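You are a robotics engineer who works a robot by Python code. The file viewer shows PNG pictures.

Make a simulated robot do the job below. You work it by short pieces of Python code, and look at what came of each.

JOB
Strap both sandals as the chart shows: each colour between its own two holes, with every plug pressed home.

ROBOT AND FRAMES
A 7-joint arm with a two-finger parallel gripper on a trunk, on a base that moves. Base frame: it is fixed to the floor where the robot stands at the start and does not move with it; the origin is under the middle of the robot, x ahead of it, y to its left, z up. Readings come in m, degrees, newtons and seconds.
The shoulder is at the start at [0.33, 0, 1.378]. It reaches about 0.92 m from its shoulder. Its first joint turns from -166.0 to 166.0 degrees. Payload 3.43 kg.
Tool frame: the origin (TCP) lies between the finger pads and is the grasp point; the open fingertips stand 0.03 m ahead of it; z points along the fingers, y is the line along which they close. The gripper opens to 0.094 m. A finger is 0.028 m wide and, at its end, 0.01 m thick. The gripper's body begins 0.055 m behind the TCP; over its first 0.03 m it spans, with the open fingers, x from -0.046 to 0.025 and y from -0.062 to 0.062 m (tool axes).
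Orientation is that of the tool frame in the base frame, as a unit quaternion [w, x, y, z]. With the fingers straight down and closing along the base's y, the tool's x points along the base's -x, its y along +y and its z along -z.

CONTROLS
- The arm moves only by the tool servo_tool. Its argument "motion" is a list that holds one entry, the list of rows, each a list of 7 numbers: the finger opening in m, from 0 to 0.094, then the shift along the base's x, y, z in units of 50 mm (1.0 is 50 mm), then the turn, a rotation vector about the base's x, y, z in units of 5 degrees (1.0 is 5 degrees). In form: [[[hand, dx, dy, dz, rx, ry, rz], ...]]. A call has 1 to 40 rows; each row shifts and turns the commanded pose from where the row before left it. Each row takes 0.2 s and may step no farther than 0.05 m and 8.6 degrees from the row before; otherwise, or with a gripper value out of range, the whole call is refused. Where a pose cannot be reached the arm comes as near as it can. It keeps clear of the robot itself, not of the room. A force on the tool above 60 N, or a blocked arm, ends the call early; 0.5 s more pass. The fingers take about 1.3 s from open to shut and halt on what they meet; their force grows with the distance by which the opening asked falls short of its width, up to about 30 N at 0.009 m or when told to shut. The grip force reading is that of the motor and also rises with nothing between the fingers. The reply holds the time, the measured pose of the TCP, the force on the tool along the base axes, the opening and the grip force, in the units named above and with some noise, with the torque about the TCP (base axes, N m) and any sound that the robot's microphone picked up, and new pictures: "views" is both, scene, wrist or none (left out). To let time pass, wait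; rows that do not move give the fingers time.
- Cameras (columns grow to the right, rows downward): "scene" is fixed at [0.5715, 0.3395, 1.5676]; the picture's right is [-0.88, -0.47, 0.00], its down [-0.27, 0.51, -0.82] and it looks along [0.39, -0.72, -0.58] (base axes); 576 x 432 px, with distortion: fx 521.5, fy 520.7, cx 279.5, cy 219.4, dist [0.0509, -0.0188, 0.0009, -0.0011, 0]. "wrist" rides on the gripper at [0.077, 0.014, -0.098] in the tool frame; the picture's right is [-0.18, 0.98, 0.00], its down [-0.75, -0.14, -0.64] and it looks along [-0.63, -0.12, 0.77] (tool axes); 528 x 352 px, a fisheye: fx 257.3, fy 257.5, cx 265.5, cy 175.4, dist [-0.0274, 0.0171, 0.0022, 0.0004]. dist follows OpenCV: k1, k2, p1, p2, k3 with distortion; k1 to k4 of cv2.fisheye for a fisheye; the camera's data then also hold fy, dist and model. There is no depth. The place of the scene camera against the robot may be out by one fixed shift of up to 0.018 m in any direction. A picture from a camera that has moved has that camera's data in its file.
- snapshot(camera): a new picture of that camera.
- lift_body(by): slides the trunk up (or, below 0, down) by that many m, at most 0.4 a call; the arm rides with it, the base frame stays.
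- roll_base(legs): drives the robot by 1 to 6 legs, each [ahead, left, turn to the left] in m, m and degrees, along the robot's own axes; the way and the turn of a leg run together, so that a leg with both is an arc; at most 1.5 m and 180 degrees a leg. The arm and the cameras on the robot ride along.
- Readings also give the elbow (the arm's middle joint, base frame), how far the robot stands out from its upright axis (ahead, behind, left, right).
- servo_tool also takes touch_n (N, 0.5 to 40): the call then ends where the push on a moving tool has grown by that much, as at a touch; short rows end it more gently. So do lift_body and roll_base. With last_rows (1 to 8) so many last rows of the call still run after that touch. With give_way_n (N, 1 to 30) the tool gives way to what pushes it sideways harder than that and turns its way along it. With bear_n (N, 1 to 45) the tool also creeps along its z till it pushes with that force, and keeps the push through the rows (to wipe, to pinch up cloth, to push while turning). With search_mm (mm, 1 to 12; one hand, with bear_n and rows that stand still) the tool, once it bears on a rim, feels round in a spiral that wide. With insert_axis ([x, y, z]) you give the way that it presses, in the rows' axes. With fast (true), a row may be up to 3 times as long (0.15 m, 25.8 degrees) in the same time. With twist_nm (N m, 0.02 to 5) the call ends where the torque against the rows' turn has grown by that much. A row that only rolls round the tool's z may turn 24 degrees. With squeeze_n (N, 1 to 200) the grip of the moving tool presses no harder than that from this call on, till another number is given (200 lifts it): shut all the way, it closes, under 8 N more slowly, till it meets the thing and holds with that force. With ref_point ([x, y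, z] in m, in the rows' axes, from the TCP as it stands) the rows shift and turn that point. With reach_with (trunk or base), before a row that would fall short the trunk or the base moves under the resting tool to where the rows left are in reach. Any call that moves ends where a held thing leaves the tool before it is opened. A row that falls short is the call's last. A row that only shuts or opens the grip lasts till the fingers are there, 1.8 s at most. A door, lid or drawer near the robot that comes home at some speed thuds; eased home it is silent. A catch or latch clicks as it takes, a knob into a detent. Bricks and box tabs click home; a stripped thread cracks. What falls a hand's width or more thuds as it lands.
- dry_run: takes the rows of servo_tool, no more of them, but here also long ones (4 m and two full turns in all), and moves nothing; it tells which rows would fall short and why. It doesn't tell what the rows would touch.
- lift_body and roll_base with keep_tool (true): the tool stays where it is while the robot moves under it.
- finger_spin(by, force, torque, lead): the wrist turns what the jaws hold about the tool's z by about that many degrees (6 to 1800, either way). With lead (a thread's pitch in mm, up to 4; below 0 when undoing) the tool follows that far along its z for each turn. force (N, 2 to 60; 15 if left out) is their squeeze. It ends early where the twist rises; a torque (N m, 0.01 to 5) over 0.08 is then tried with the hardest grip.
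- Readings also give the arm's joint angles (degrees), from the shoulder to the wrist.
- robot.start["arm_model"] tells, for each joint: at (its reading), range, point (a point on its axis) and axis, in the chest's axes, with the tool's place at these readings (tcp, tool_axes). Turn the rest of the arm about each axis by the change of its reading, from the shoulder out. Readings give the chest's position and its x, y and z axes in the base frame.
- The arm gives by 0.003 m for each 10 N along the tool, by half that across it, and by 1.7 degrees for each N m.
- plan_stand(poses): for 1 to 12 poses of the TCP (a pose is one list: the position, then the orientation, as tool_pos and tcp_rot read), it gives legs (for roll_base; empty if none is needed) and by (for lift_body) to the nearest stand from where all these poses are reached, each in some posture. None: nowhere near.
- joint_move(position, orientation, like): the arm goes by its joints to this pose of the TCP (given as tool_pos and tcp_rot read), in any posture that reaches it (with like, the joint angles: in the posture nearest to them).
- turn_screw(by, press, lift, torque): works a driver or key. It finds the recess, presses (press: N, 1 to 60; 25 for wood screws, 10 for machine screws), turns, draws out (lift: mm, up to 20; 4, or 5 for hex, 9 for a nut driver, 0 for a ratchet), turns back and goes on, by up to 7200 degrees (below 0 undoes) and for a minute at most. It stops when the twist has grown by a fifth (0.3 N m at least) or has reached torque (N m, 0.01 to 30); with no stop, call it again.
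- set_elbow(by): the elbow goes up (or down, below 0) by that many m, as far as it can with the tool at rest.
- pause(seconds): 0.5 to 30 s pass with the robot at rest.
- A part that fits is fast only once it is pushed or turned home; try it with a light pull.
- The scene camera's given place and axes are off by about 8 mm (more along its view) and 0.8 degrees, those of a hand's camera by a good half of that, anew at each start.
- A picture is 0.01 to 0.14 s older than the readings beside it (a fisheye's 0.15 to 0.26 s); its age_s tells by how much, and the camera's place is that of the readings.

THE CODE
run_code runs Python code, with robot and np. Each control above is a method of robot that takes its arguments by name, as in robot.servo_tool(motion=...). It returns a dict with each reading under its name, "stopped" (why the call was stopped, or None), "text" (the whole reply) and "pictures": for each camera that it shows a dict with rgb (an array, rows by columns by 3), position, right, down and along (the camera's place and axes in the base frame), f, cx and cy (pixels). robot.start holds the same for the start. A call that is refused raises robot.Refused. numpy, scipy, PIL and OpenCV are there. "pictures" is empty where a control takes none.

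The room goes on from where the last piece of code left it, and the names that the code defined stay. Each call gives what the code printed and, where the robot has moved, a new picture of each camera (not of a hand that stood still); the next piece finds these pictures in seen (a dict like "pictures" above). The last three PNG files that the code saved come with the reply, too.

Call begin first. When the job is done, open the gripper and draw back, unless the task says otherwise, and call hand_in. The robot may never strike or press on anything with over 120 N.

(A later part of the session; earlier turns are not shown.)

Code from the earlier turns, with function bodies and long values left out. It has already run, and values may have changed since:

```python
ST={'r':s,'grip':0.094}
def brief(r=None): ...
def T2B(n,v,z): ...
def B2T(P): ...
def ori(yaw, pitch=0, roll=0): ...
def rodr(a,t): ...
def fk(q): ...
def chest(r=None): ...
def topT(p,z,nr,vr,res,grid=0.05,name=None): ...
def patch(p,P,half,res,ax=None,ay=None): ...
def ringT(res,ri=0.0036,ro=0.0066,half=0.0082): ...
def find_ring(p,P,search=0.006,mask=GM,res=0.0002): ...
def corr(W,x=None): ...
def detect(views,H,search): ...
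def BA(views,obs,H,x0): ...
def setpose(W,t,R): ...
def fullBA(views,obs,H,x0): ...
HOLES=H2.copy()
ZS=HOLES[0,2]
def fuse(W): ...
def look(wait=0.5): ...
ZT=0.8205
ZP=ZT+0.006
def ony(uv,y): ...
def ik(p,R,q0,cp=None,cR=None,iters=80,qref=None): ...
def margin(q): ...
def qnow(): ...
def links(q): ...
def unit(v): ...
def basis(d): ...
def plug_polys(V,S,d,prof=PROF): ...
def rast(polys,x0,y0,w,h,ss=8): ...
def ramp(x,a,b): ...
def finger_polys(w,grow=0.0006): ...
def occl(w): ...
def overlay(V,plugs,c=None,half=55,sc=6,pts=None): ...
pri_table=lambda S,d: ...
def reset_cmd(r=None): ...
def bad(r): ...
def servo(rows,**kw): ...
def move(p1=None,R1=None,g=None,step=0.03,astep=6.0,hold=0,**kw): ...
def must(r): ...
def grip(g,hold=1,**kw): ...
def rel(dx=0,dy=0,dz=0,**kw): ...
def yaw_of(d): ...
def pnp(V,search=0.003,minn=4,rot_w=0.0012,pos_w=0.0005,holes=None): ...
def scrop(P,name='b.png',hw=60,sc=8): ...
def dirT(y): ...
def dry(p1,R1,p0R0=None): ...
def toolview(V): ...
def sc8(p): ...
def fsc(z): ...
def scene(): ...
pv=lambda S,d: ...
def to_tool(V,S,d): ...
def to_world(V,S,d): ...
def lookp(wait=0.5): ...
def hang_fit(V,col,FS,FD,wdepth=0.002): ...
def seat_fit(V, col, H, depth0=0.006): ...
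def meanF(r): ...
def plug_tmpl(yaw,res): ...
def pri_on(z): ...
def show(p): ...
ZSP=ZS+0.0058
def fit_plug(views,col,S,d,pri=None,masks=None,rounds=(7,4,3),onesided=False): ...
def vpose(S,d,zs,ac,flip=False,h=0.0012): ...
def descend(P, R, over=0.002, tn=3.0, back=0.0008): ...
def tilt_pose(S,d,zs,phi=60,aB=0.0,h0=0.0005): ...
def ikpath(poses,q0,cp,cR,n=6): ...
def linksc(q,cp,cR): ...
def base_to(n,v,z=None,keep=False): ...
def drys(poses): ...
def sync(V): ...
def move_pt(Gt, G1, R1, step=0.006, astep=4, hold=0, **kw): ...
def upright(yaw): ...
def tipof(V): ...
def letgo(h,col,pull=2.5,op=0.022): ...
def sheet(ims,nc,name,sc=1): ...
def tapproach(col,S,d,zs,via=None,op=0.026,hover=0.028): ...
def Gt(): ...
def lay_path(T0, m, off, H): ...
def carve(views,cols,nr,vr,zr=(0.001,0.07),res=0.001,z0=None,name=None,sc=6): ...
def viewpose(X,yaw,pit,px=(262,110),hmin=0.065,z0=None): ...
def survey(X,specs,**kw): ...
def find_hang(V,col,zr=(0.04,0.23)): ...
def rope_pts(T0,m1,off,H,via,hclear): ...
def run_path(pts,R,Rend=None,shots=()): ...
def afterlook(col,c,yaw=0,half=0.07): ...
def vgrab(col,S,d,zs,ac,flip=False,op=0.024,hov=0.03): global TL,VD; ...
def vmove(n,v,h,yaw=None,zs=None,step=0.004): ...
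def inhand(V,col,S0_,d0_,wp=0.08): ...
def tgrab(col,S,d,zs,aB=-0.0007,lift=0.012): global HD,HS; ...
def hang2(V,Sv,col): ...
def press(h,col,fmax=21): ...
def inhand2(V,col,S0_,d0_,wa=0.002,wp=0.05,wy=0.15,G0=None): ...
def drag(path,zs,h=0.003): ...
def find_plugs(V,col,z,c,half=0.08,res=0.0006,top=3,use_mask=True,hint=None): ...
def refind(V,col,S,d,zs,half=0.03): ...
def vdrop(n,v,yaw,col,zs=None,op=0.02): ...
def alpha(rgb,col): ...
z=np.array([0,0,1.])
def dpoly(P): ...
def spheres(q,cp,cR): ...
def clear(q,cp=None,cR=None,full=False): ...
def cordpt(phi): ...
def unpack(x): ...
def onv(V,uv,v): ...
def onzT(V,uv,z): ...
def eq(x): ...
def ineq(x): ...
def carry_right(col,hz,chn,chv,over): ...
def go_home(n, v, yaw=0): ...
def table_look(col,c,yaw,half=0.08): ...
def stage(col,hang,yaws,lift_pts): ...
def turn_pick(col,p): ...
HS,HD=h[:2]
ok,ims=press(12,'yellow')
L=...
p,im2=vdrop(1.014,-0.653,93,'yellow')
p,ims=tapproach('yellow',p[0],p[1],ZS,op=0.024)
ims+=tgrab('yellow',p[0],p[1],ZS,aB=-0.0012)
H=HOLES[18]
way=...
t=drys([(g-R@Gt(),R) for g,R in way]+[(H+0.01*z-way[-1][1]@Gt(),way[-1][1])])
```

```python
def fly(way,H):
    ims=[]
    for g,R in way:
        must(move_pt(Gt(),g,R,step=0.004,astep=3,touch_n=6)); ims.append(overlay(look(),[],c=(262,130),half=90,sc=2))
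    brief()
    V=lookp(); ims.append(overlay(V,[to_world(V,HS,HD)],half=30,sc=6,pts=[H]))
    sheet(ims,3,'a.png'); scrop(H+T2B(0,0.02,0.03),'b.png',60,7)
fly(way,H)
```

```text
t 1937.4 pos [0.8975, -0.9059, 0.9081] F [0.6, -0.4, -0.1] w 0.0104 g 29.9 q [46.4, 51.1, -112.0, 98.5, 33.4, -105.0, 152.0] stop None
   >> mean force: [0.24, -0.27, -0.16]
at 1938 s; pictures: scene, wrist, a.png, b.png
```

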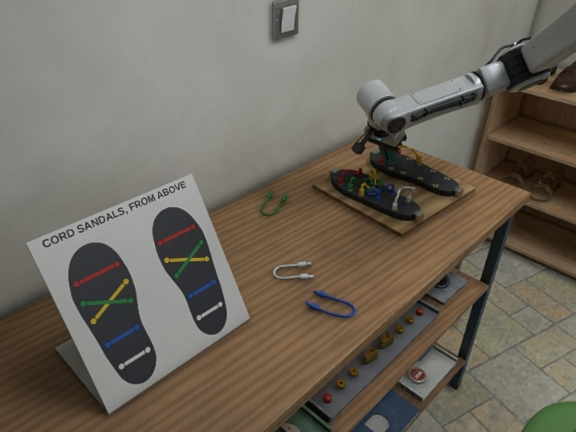

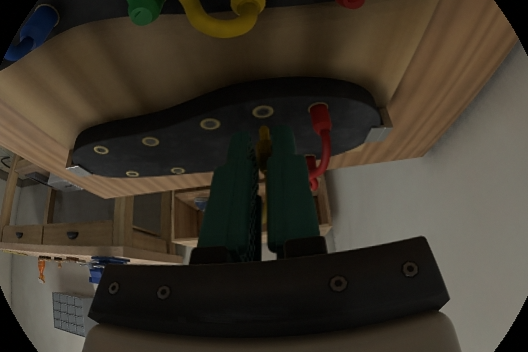

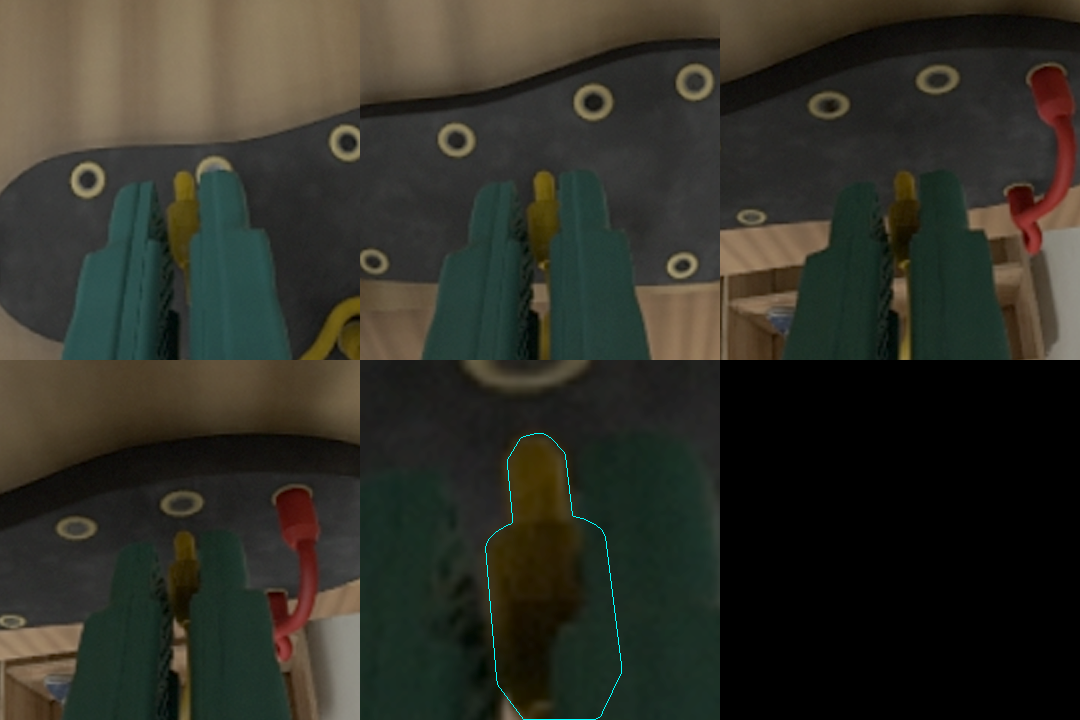

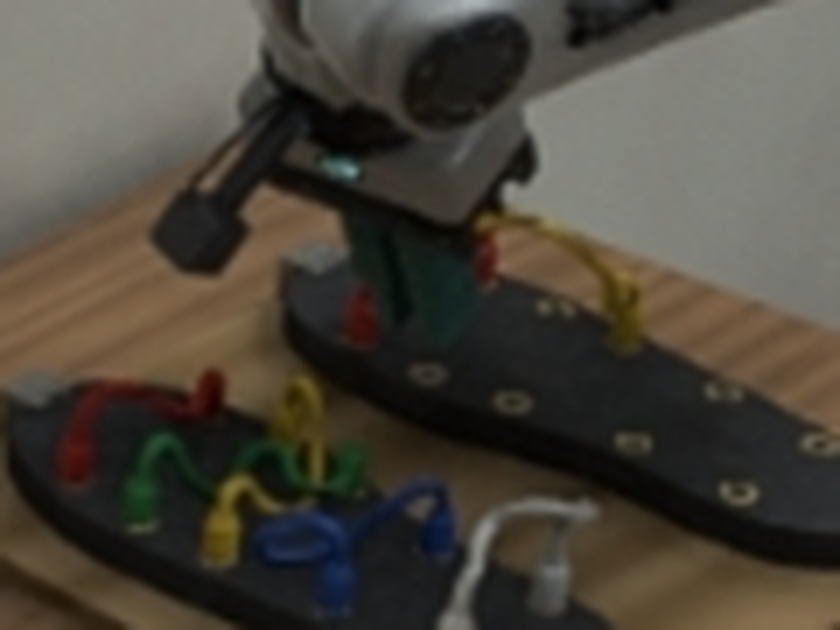

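```python
ok,ims=press(18,'yellow'); brief()
if ok:
    ims+=letgo(18,'yellow')
    must(rel(dz=0.03,step=0.01))
    P,R=viewpose(T2B(1.10,-0.665,ZSP),-20,-25,px=(262,90),hmin=0.08); must(move(P,R,g=0.085)); V=lookp(0.8)
    sheet([topT(V,ZS,(1.02,1.2),(-0.75,-0.58),0.0003,0.02)],1,'b.png'); scrop(T2B(1.1,-0.66,ZS+0.02),'c.png',45,9)
sheet(ims,3,'a.png')
```

```text
aligned [ 0.6318  0.2486 -0.2052] rings 3 axis [-0.0002 -0.0013 -1.    ]
depth,Fz,Flat [(-1.3, 0.1, 0.4), (0.9, -0.5, 0.2), (1.6, 1.4, 0.8), (3.2, 3.2, 0.5), (4.8, 3.4, 1.8), (5.7, 4.4, 0.9), (5.9, 5.7, 2.1), (6.7, 9.0, 2.1), (7.5, 11.1, 1.5), (9.3, 9.3, 1.2), (10.4, 8.8, 1.3), (11.9, 11.4, 1.9), (11.8, 14.5, 2.5), (12.0, 16.8, 2.0), (12.1, 22.2, 4.1)] offset [  0.3675   0.4285 -12.1453] w 0.0104 rim 0 ok True
t 1963.5 pos [0.8984, -0.9043, 0.8846] F [-3.6, 1.6, 21.8] w 0.0104 g 30.1 q [44.4, 49.9, -113.1, 93.8, 32.3, -102.3, 152.4] stop None
   >> mean force: [-3.96, 1.65, 21.67]
pull -5.2 rise mm 0.36
seat gap mm -0.39 [0.89]
at 1984 s; pictures: scene, wrist, b.png, c.png, a.png
```

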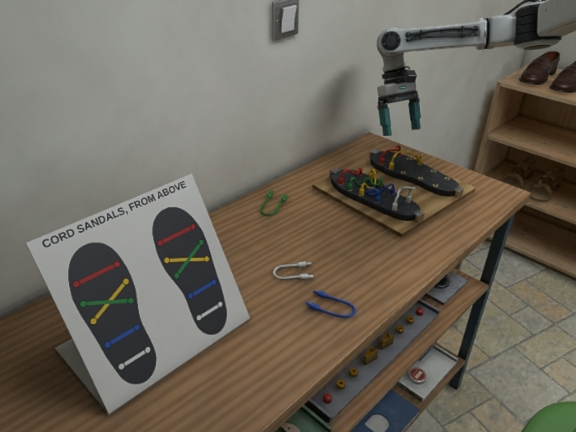

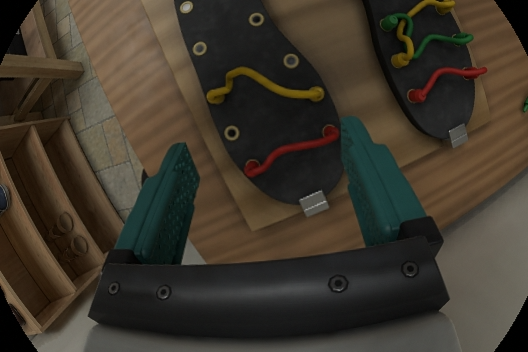

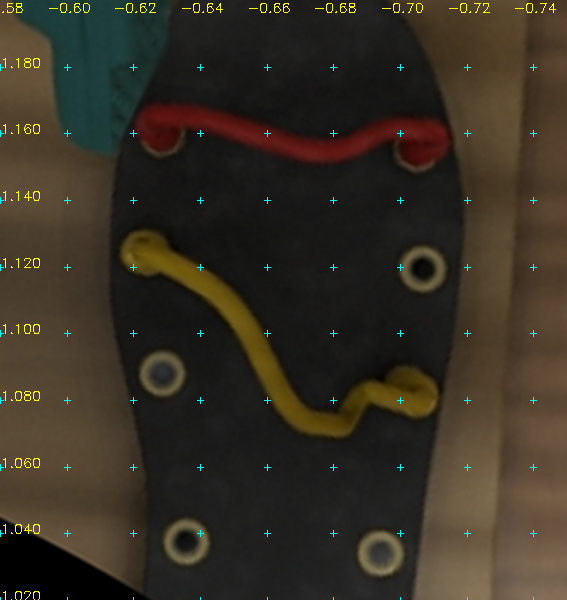

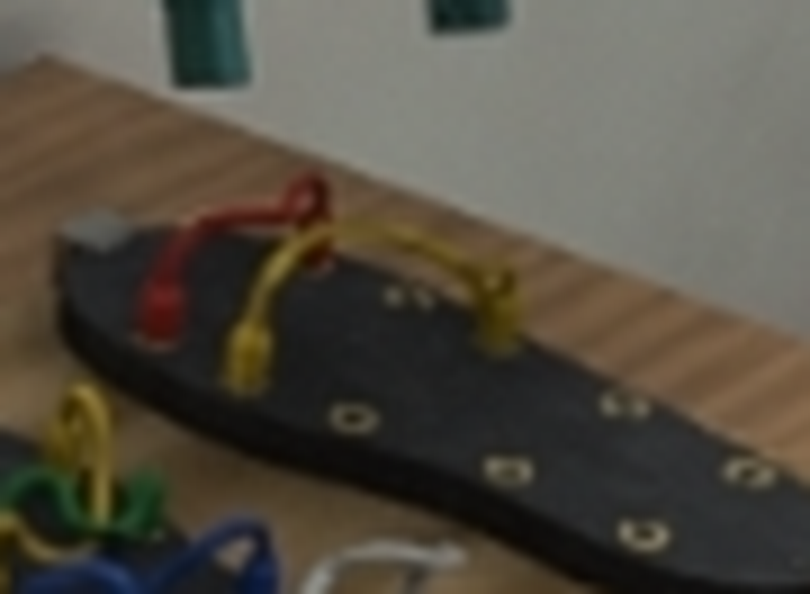

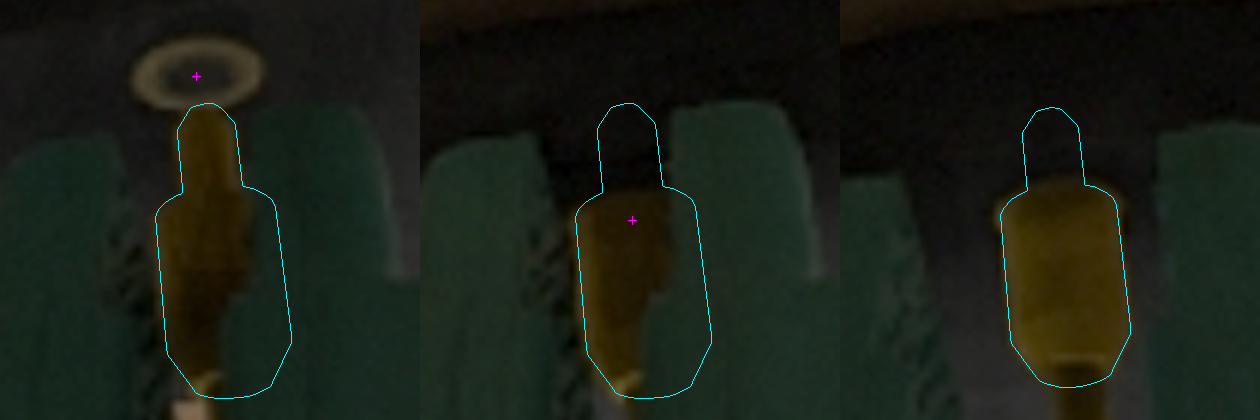

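```python
go_home(0.75,-0.42)
V,L,ims=table_look('green',T2B(1.25,-0.315,ZP),0,half=0.07) if False else (None,None,None)
c=T2B(1.255,-0.32,ZP)
P,R=viewpose(c,0,10,px=(262,110),hmin=0.08,z0=ZT); q,e=ik(P,R,qnow()); print(B2T(P),clear(q))
must(move(P,R,g=0.085)); V=lookp(0.8); L=[]
for q in find_plugs(V,'green',ZP,c,half=0.07,top=2):
    f=fit_plug([V],'green',q[0],q[1],pri_on(ZP),rounds=(4,3)); print(round(q[2],2),show(f)); L.append(f)
L.sort(key=lambda f:B2T(f[0])[0]); p=L[0]
for fl in (False,True):
    P,R=vpose(p[0],p[1],ZT,0.006,fl); q,e=ik(P,R,qnow()); print(fl,e.round(4),clear(q),np.degrees(q).round(0))
sheet([overlay(V,[f[:2] for f in L],half=135,sc=2)],1,'a.png')
```

```text
chest [ 0.7516 -0.4225  1.4046]
[ 1.2231 -0.3149  0.9324] chart 0.264 fore, wall 0.071 box
0.86 ([1.2534, -0.3371, 0.8265], -67.2, -0.2, [0.91])
0.84 ([1.2922, -0.3209, 0.8265], -59.1, 0.1, [0.94])
False 0.0 chart 0.254 cam, wall 0.024 body [ 32.  39. -86.  80.  39. -85. 115.]
True 0.0 chart 0.269 fore, wall 0.032 body [  33.   52. -104.   82.   53.  -74.  -53.]
at 1991 s; pictures: scene, wrist, a.png
```

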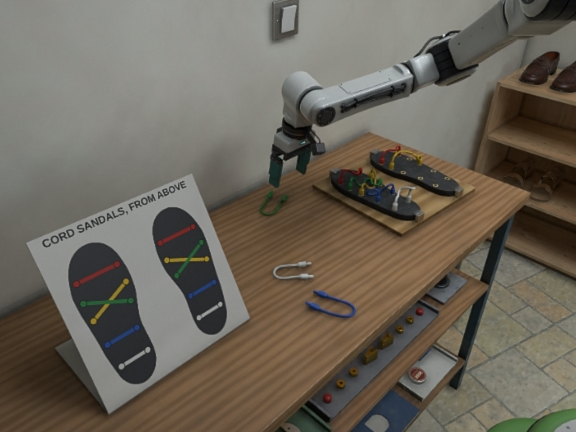

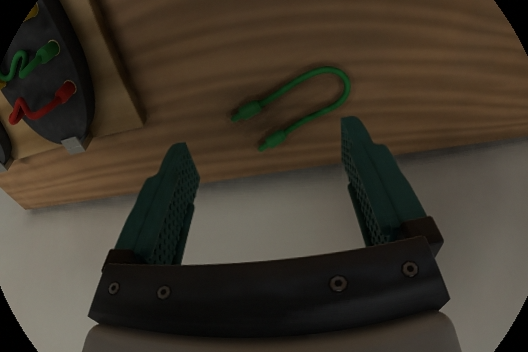

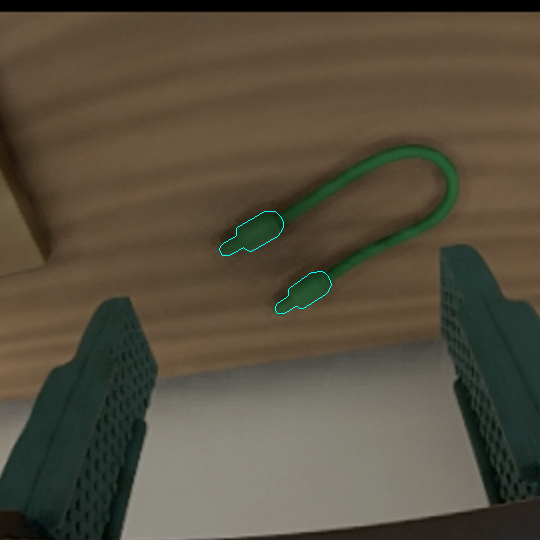

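```python
must(move(T2B(1.215,-0.325,0.93),ori(-60),g=0.026))
ims=vgrab('green',p[0],p[1],ZT,0.006,flip=False,op=0.024)
p,im2=stage('green',0.17,[70],[(1.24,-0.318,0.03,-67),(1.21,-0.30,0.12,-55),(1.17,-0.29,0.215,-20),(1.14,-0.31,0.215,30)])
brief(); sheet(ims+im2,3,'a.png')
```

```text
above ([1.2544, -0.3364, 0.8264], -67.8, -0.2, [0.94])
width 0.0106 touch None
chest [ 0.5627 -0.3293  1.4046]
laid ([0.8597, -0.1928, 0.8264], 99.4, -0.7, [0.9])
t 2050.5 pos [0.7638, -0.4398, 0.8871] F [-0.2, 0.0, 1.7] w 0.0217 g 0.1 q [47.4, 54.3, -130.3, 121.4, 38.6, -81.7, -6.6] stop None
   >> mean force: [-0.01, -0.15, -0.11]
at 2051 s; pictures: scene, wrist, a.png
```

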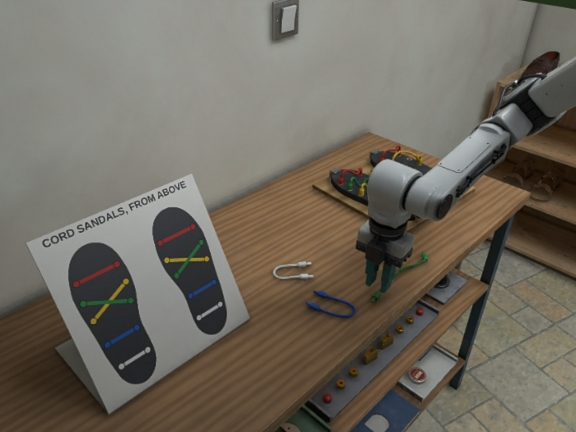

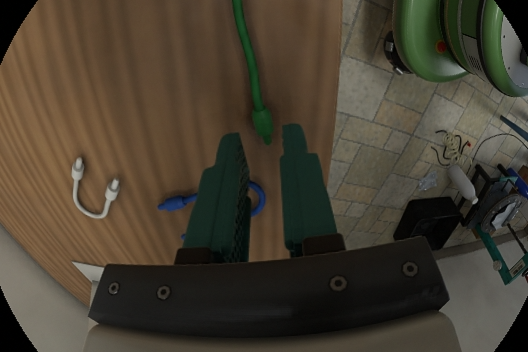

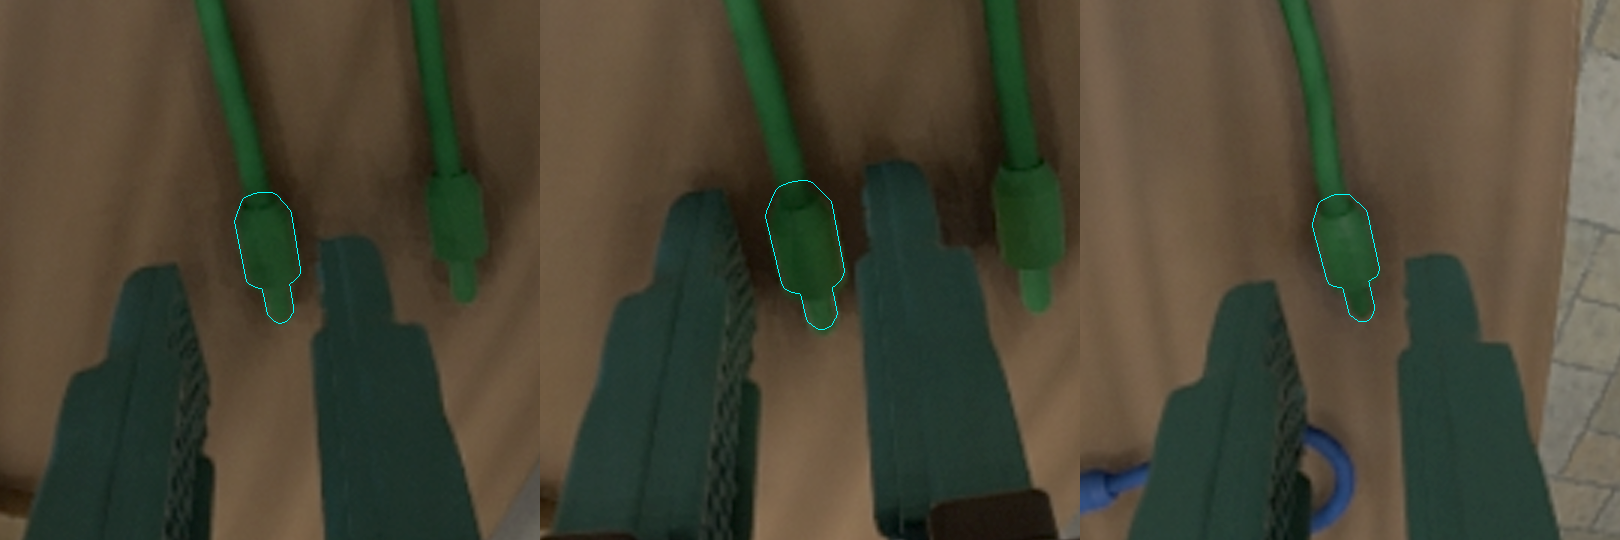

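```python
def turn_pick(col,p,aB=-0.0013):
    P=T2B(0.89,-0.23,0.95); must(rel(dz=0.045,step=0.012))
    for y in (30,-40): must(move(P,ori(y)))
    base_to(0.58,-0.33,keep=True)
    p,ims=tapproach(col,p[0],p[1],ZT,via=(T2B(0.88,-0.23,0.95),ori(-65,-20)))
    return ims+tgrab(col,p[0],p[1],ZT,aB=aB)
ims=turn_pick('green',p); sheet(ims,3,'a.png')
```

```text
chest [ 0.5788 -0.3282  1.4035]
[[0.566, -0.494, 1.071], [0.873, -0.37, 1.082], [0.894, -0.398, 1.028]]
t 2064.6 pos [0.7595, -0.4672, 0.8776] F [-0.1, 0.0, -0.4] w 0.0256 g 0.1 q [104.1, 27.9, -124.2, 107.2, 81.7, -78.3, 97.7] stop None
   >> joints allow a turn about the tool's z of: [70.0, -270.0]
([0.8594, -0.1934, 0.8264], 98.6, -0.6, [0.9]) 0
touch dz -0.0009913429510898242
before grip ([0.859, -0.1926, 0.8252], 98.9, -5.8, [0.95]) along err 1.5 side 1.2 hA 0.6
before grip ([0.8591, -0.1931, 0.825], 98.9, -6.8, [0.95]) along err -0.3 side 0.0 hA 0.7
width 0.0109 [0.4, -0.6, 0.6]
in hand [-0.0042  0.      0.0385] [0.5041 0.     0.8637] (array([-0.005 , -0.0002,  0.0394]), array([ 0.4186, -0.0173,  0.908 ]), [0.83]) pitch 24.7 0.0108
at 2074 s; pictures: scene, wrist, a.png
```

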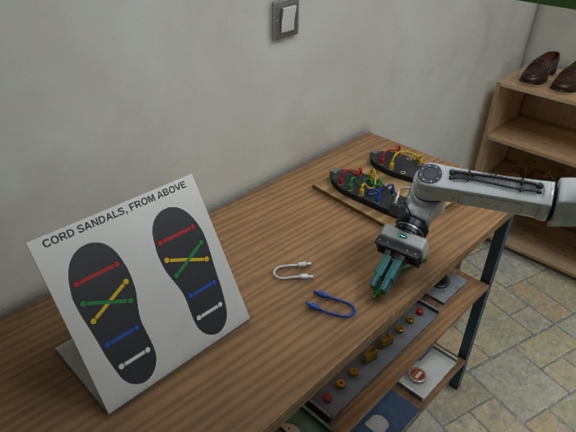

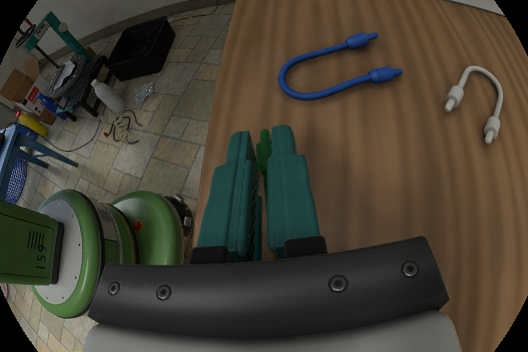

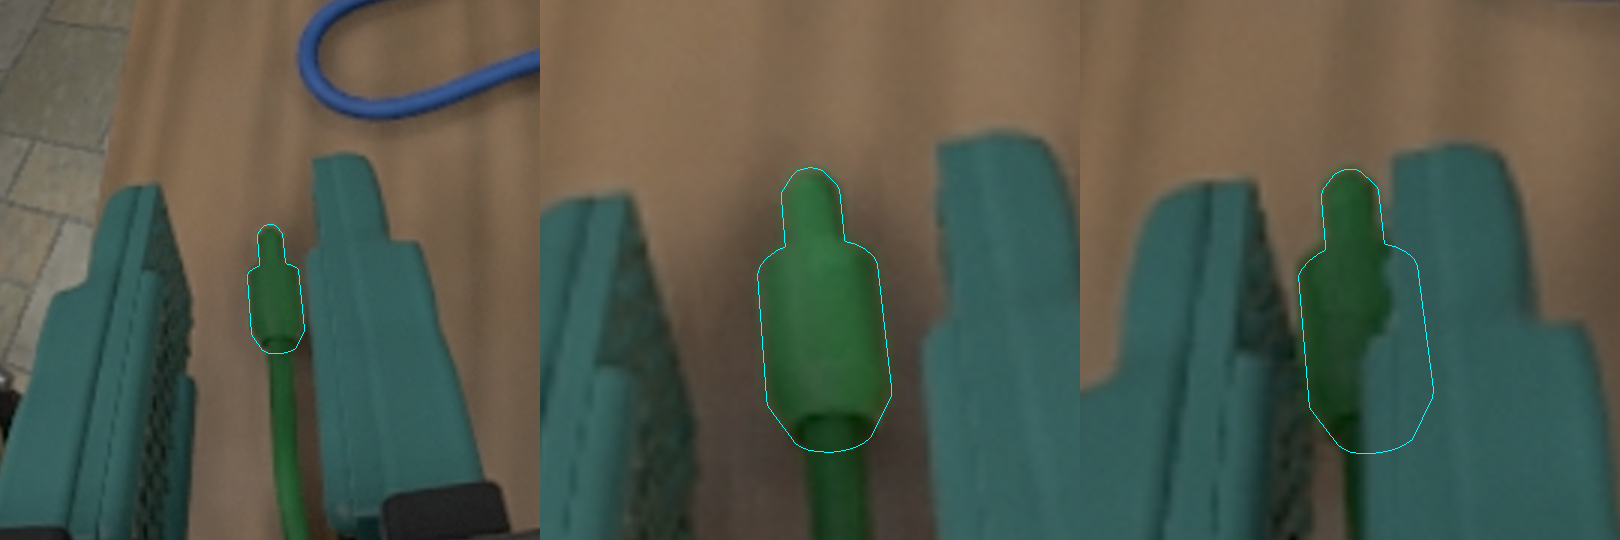

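```python
def carry_right(col,hz,chn,chv,over,yaw=100):
    G=ST['cmd'][0]+ST['cmd'][1]@Gt(); g=B2T(G)
    way=[(T2B(g[0]+0.02,g[1]-0.05,ZT+0.10),ori(-70,-50)),(T2B(0.95,-0.29,ZS+0.17),ori(-50,-20)),(T2B(1.02,-0.30,ZS+hz),upright(0)),(T2B(1.03,-0.36,ZS+hz),upright(50)),(T2B(1.03,-0.42,ZS+hz),upright(80))]
    t=drys([(g_-R@Gt(),R) for g_,R in way]); print(t)
    if 'every row is in reach' not in t: raise RuntimeError('dry')
    for g_,R in way: must(move_pt(Gt(),g_,R,step=0.012,astep=5))
    base_to(chn,chv,keep=False)
    must(move_pt(Gt(),over,upright(yaw),step=0.01,astep=4,hold=2)); robot.pause(seconds=3.0); brief(); print(links(qnow()).round(2).tolist())
carry_right('green',0.235,0.65,-0.57,T2B(1.0,-0.668,ZS+0.195))
V=lookp(0.8); sync(V); print(V['npnp'])
f,off=hang2(V,scene(),'green'); print(B2T(off))
sheet([overlay(V,[f[:2]],half=90,sc=3),overlay(toolview(V),[(HS,HD)],half=45,sc=6)],2,'a.png'); scrop(f[0]+[0,0,0.06],'b.png',60,7)
```

```text
every row is in reach
chest [ 0.6523 -0.5706  1.3947]
t 2091.3 pos [0.7581, -0.9526, 1.0705] F [0.6, 0.3, -0.1] w 0.0109 g 30.2 q [81.4, 87.7, -110.2, 125.9, 99.3, -62.5, -62.0] stop None
   >> mean force: [-0.22, -0.17, 0.18] | joints allow a turn about the tool's z of: [270.0, -110.0]
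[[0.74, -0.93, 1.37], [0.98, -0.73, 1.28], [1.02, -0.77, 1.26]]
3
scene score [0.588 0.001]
[ 0.0046  0.017  -0.156 ]
at 2095 s; pictures: scene, wrist, a.png, b.png
```

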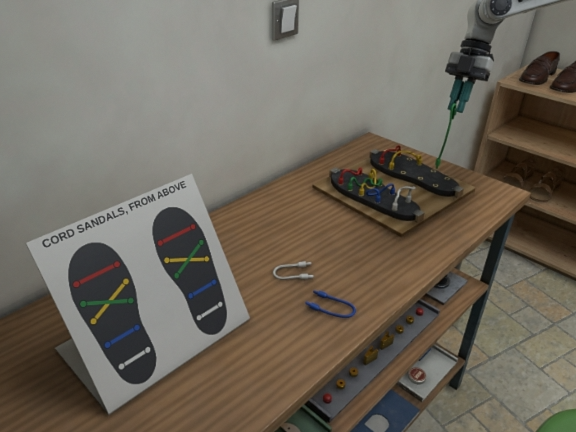

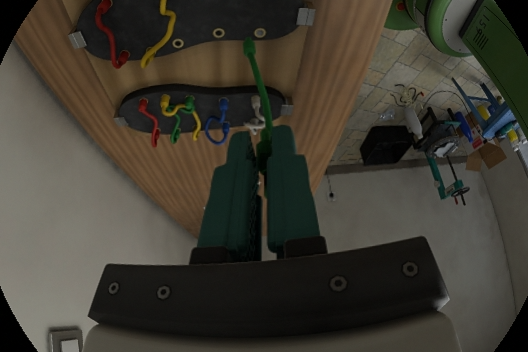

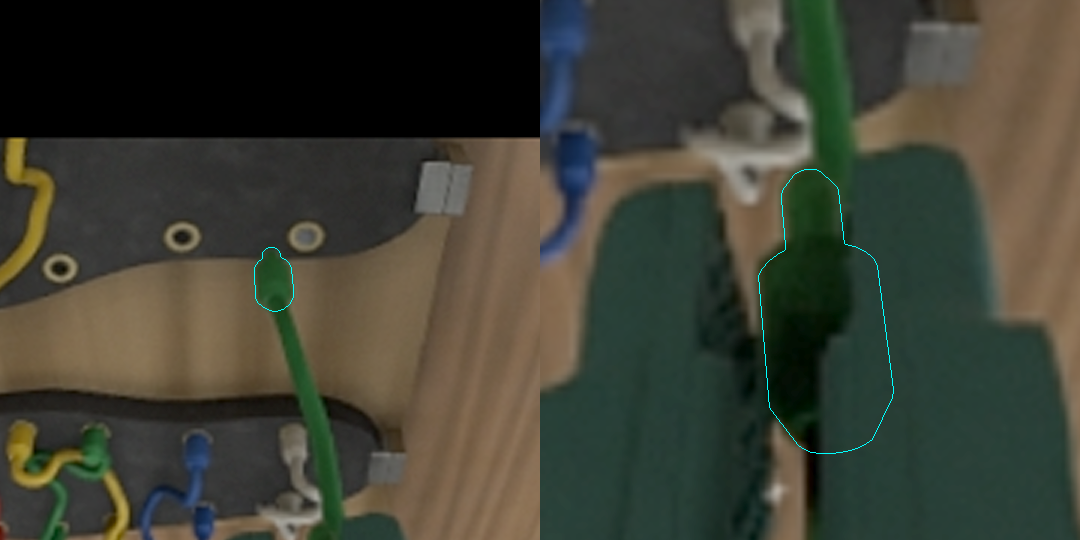

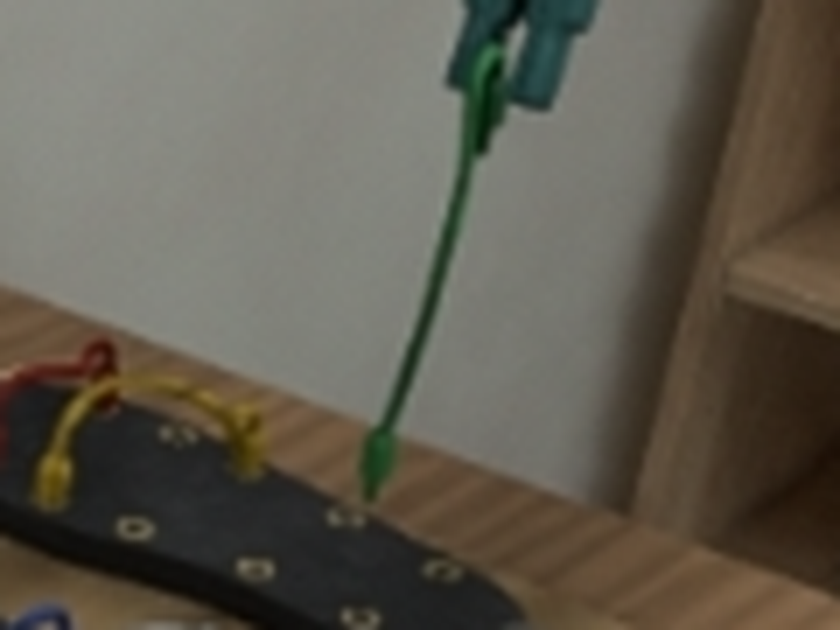

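```python
base_to(0.70,-0.57,keep=True); robot.pause(seconds=2.0)
V=lookp(0.8); sync(V)
H=HOLES[13]; R=upright(100); Re=upright(90)
pts=rope_pts(T2B(0.995,-0.648,ZS),dirT(-35),off,H,[T2B(1.07,-0.705,ZS+0.092),T2B(1.105,-0.707,ZS+0.075)],0.060)
print([B2T(x-[0,0,ZS]).round(3).tolist() for x in pts])
t=drys([(g-R@Gt(),R) for g in pts]+[(H+[0,0,0.01]-Re@Gt(),Re)]); print(t)
assert 'every row is in reach' in t
ims=run_path(pts,R,Re,shots=(5,7,9)); brief()
V=lookp(); ims.append(overlay(toolview(V),[(HS,HD)],half=40,sc=5))
sheet(ims,4,'a.png'); scrop(H+T2B(-0.04,0.02,0.01),'b.png',50,8)
```

```text
chest [ 0.7011 -0.5719  1.4056]
[[0.986, -0.662, 0.176], [0.986, -0.662, 0.162], [0.992, -0.666, 0.155], [1.002, -0.673, 0.151], [1.012, -0.68, 0.142], [1.02, -0.686, 0.128], [1.033, -0.695, 0.114], [1.07, -0.705, 0.092], [1.105, -0.707, 0.075], [1.119, -0.707, 0.06], [1.119, -0.707, 0.036]]
every row is in reach
t 2123.7 pos [0.8589, -1.0234, 0.9113] F [0.4, 0.7, -0.2] w 0.0109 g 29.1 q [72.0, 71.6, -118.0, 96.2, 92.7, -55.3, -69.3] stop None
   >> joints allow a turn about the tool's z of: [240.0, -100.0]
at 2124 s; pictures: scene, wrist, a.png, b.png
```

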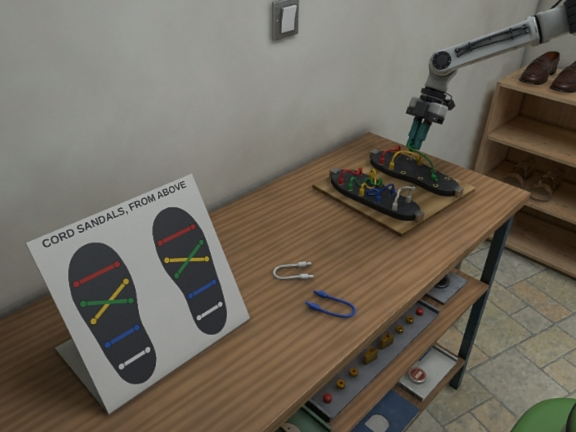

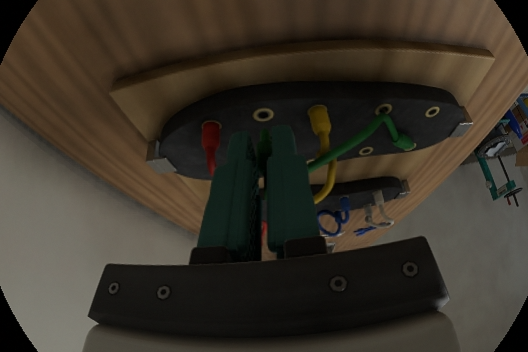

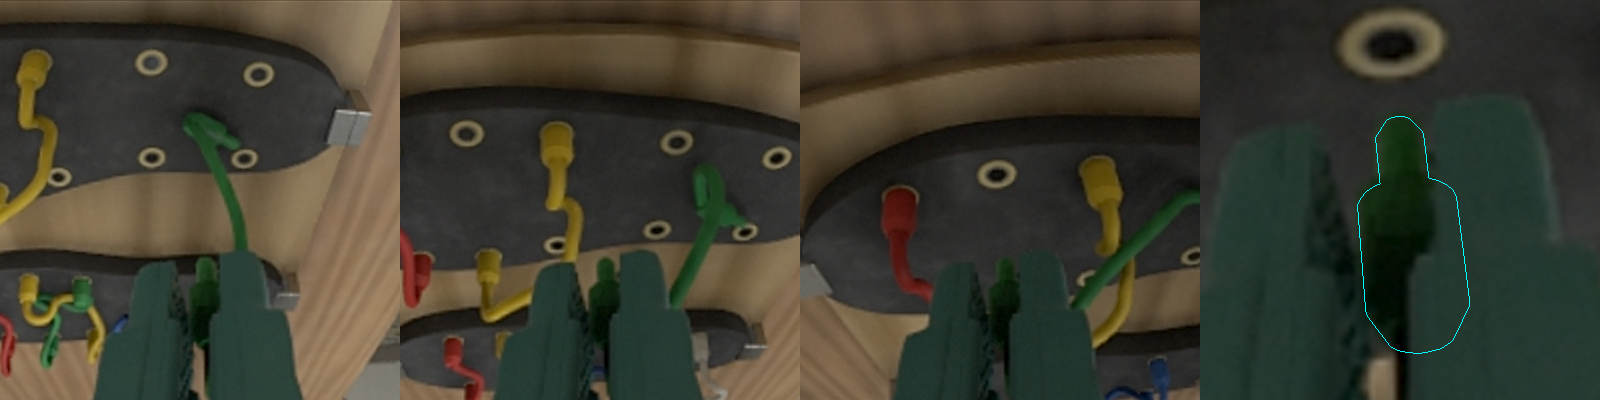

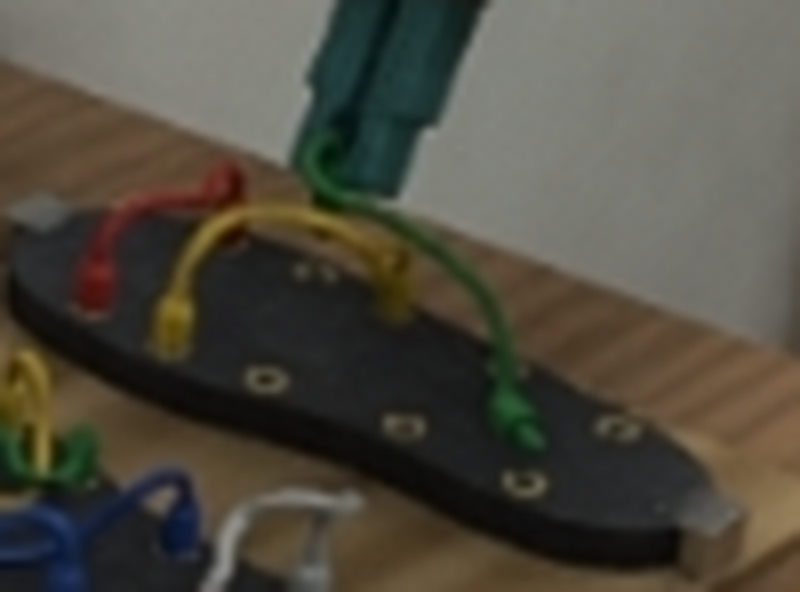

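```python
ok,ims=press(13,'green')
if ok:
    ims+=letgo(13,'green')
    must(rel(dz=0.03,step=0.01))
    V,L,im2=afterlook('green',T2B(1.02,-0.66,ZSP),yaw=20); sheet(im2,2,'b.png'); scrop(T2B(1.07,-0.67,ZS+0.02),'c.png',45,9)
sheet(ims,3,'a.png')
```

```text
aligned [ 0.1998  0.384  -0.433 ] rings 2 axis [-0.0023  0.003  -1.    ]
depth,Fz,Flat [(-1.9, 0.1, 0.1), (0.4, 0.3, 0.2), (1.6, -0.1, 0.2), (3.2, 2.4, 1.2), (3.7, 2.7, 0.9), (4.2, 3.4, 0.9), (5.9, 4.8, 1.4), (6.2, 5.3, 1.4), (7.2, 7.6, 1.8), (7.4, 10.4, 2.1), (7.7, 12.1, 1.6), (8.8, 15.1, 2.3), (11.4, 12.5, 1.9), (12.5, 14.8, 2.9), (12.3, 18.3, 2.1), (12.4, 21.0, 2.4)] offset [  0.6929   0.9929 -12.4392] w 0.0109 rim 0 ok True
pull -4.5 rise mm -0.21
seat gap mm -0.08 [0.94]
0.89 ([1.0031, -0.6511, 0.8585], 142.2, -0.0, [0.92])
0.72 ([1.019, -0.6701, 0.8585], -65.4, 0.3, [0.8])
at 2171 s; pictures: scene, wrist, b.png, c.png, a.png
```

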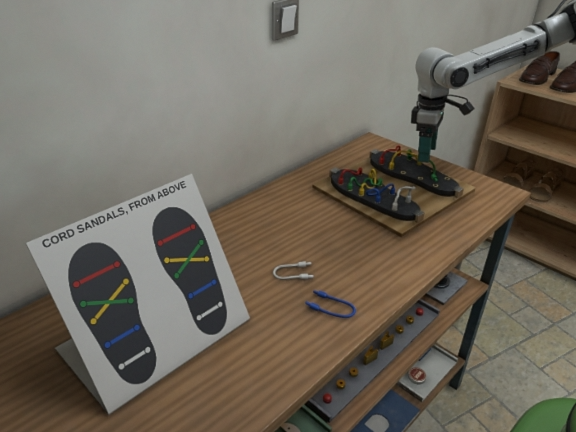

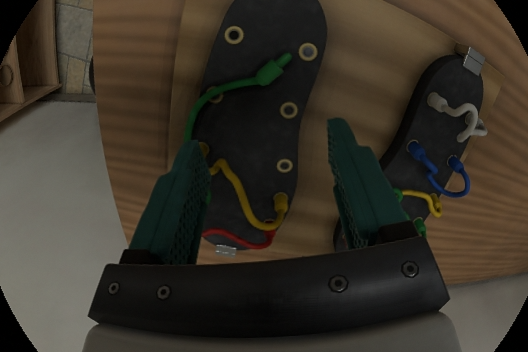

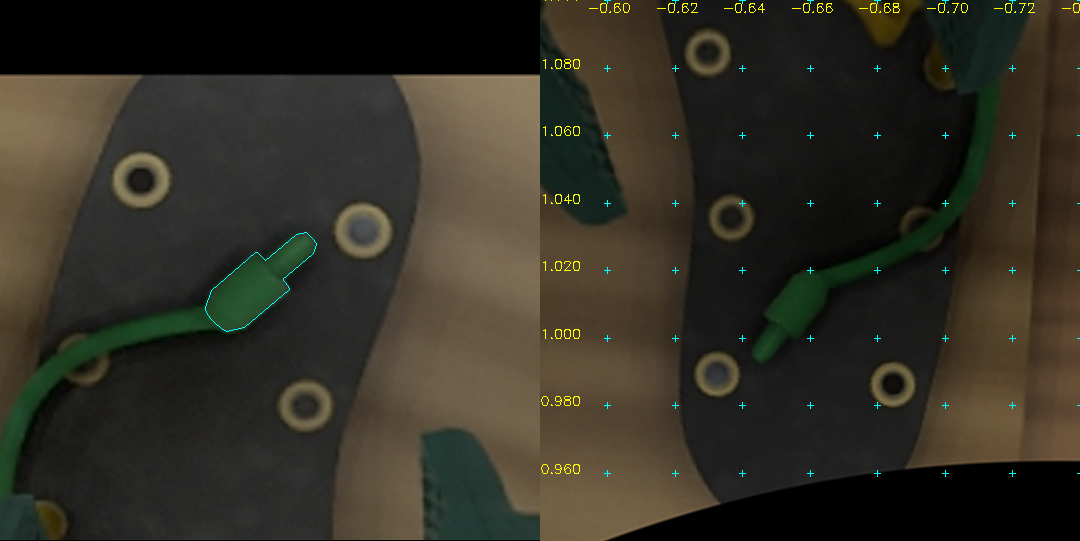

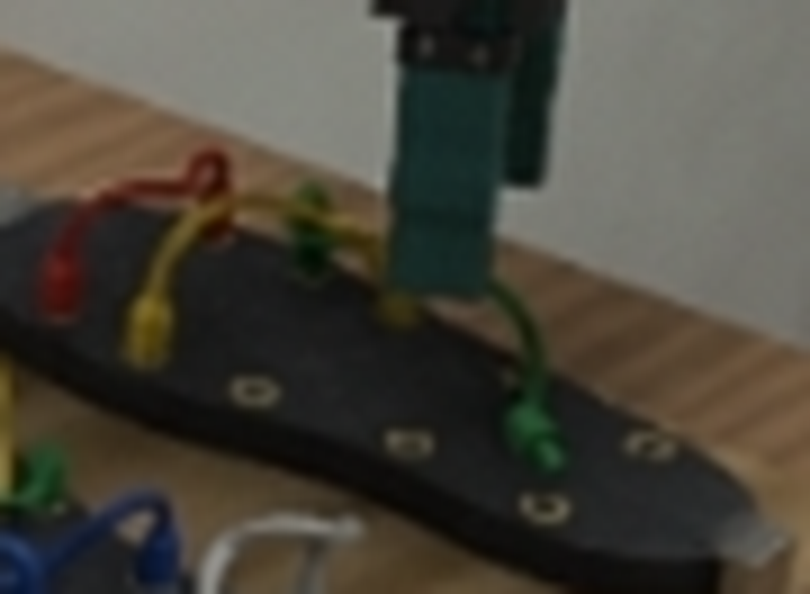

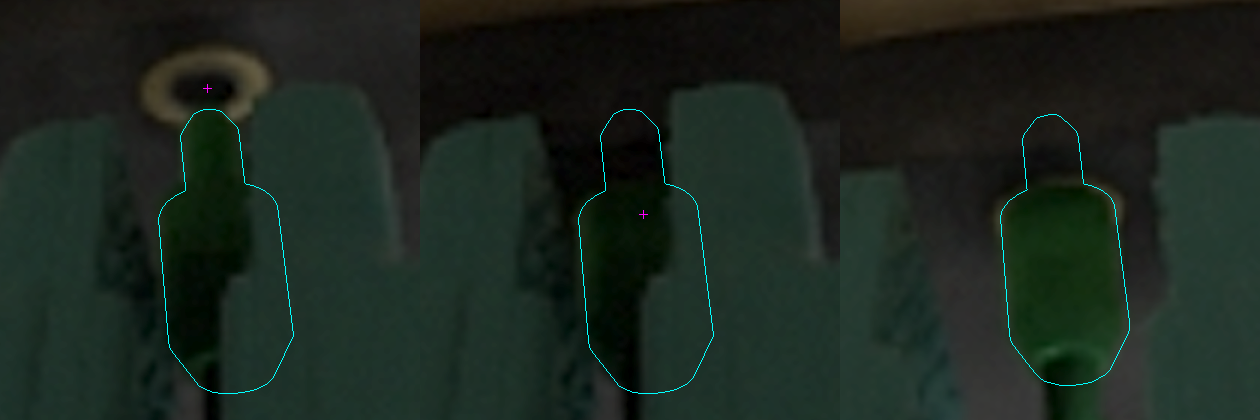

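```python
p=L[0]
ims=vgrab('green',p[0],p[1],ZS,-0.002,flip=True,op=0.024)
for n,v,y in [(1.017,-0.662,142),(1.013,-0.668,115),(1.013,-0.66,98)]: vmove(n,v,0.004,y)
p,im2=vdrop(1.014,-0.654,97,'green')
sheet(ims+im2,3,'a.png'); scrop(p[0]+T2B(0.04,-0.02,0),'b.png',50,8); brief()
```

```text
above ([1.0031, -0.6509, 0.8586], 143.1, 0.2, [0.91])
width 0.0104 touch None
laid ([1.015, -0.6366, 0.8586], 100.0, 0.1, [0.95])
t 2189.8 pos [0.7811, -0.9003, 0.9191] F [0.5, -0.8, 0.5] w 0.0198 g 0.0 q [95.1, 40.2, -125.8, 126.0, 31.7, -97.9, 126.0] stop None
   >> mean force: [0.33, 0.17, -0.08]
at 2190 s; pictures: scene, wrist, a.png, b.png
```

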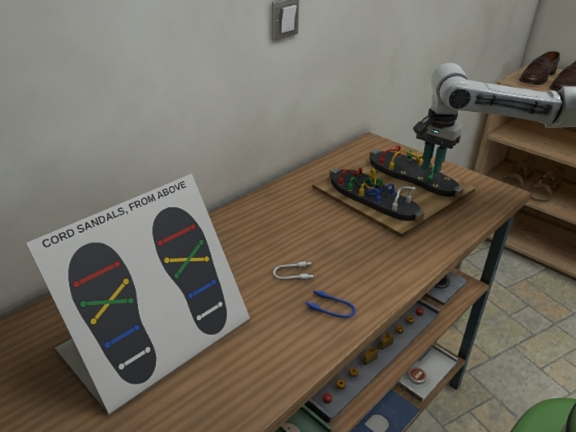

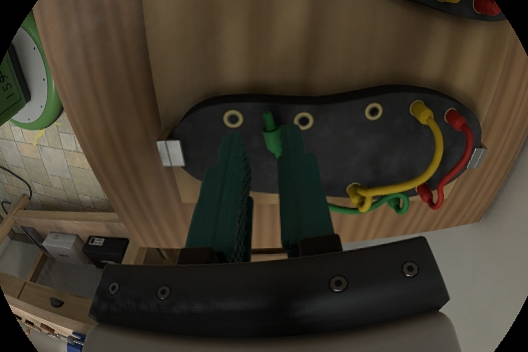

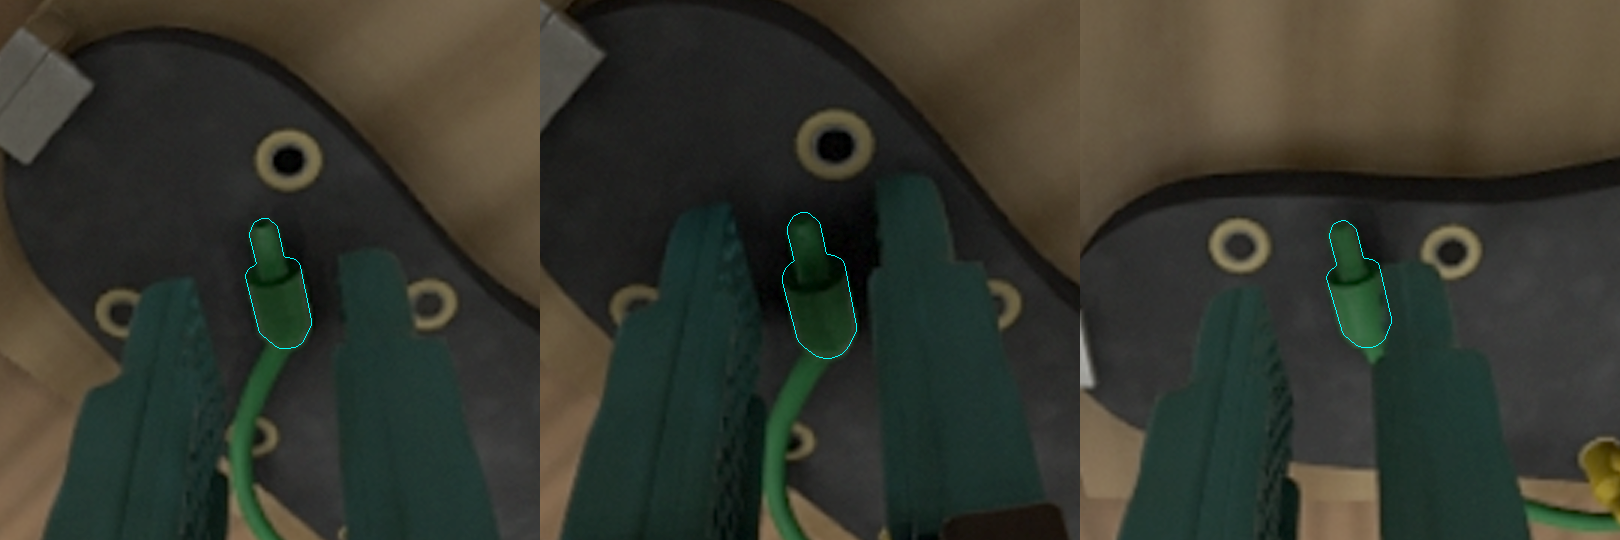

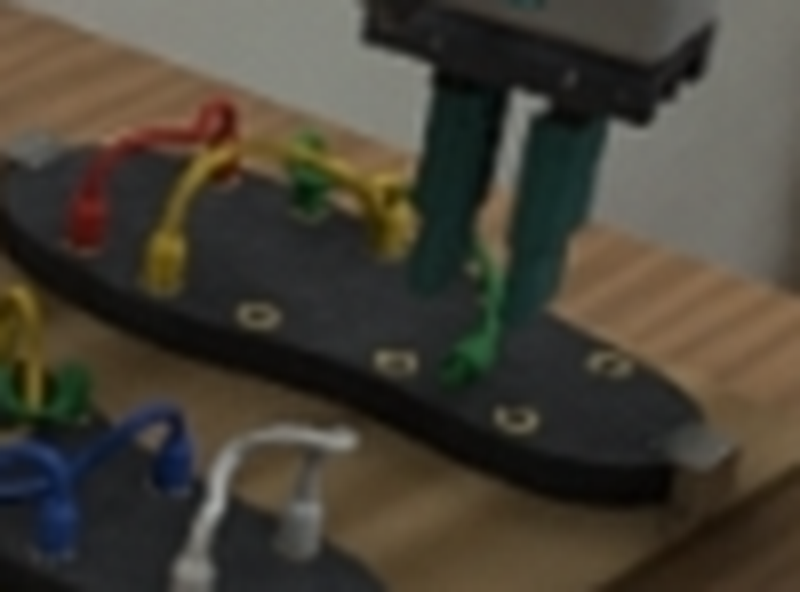

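```python
must(rel(dz=0.04,step=0.01)); base_to(0.66,-0.56,keep=True)
p,ims=tapproach('green',p[0],p[1],ZS,op=0.024)
sheet(ims,1,'a.png'); scrop(p[0]+T2B(0.02,-0.03,0.01),'b.png',50,8)
```

```text
chest [ 0.6599 -0.5604  1.4059]
[[0.716, -0.785, 1.114], [1.046, -0.813, 1.112], [1.05, -0.845, 1.056]]
t 2197.8 pos [0.7806, -0.938, 0.9063] F [0.3, 0.5, 0.0] w 0.0237 g 0.0 q [81.5, 36.5, -83.6, 81.9, 95.4, -99.3, 81.4] stop None
   >> joints allow a turn about the tool's z of: [90.0, -250.0]
([1.015, -0.637, 0.8586], 100.3, -0.1, [0.89]) 1
at 2198 s; pictures: scene, wrist, a.png, b.png
```

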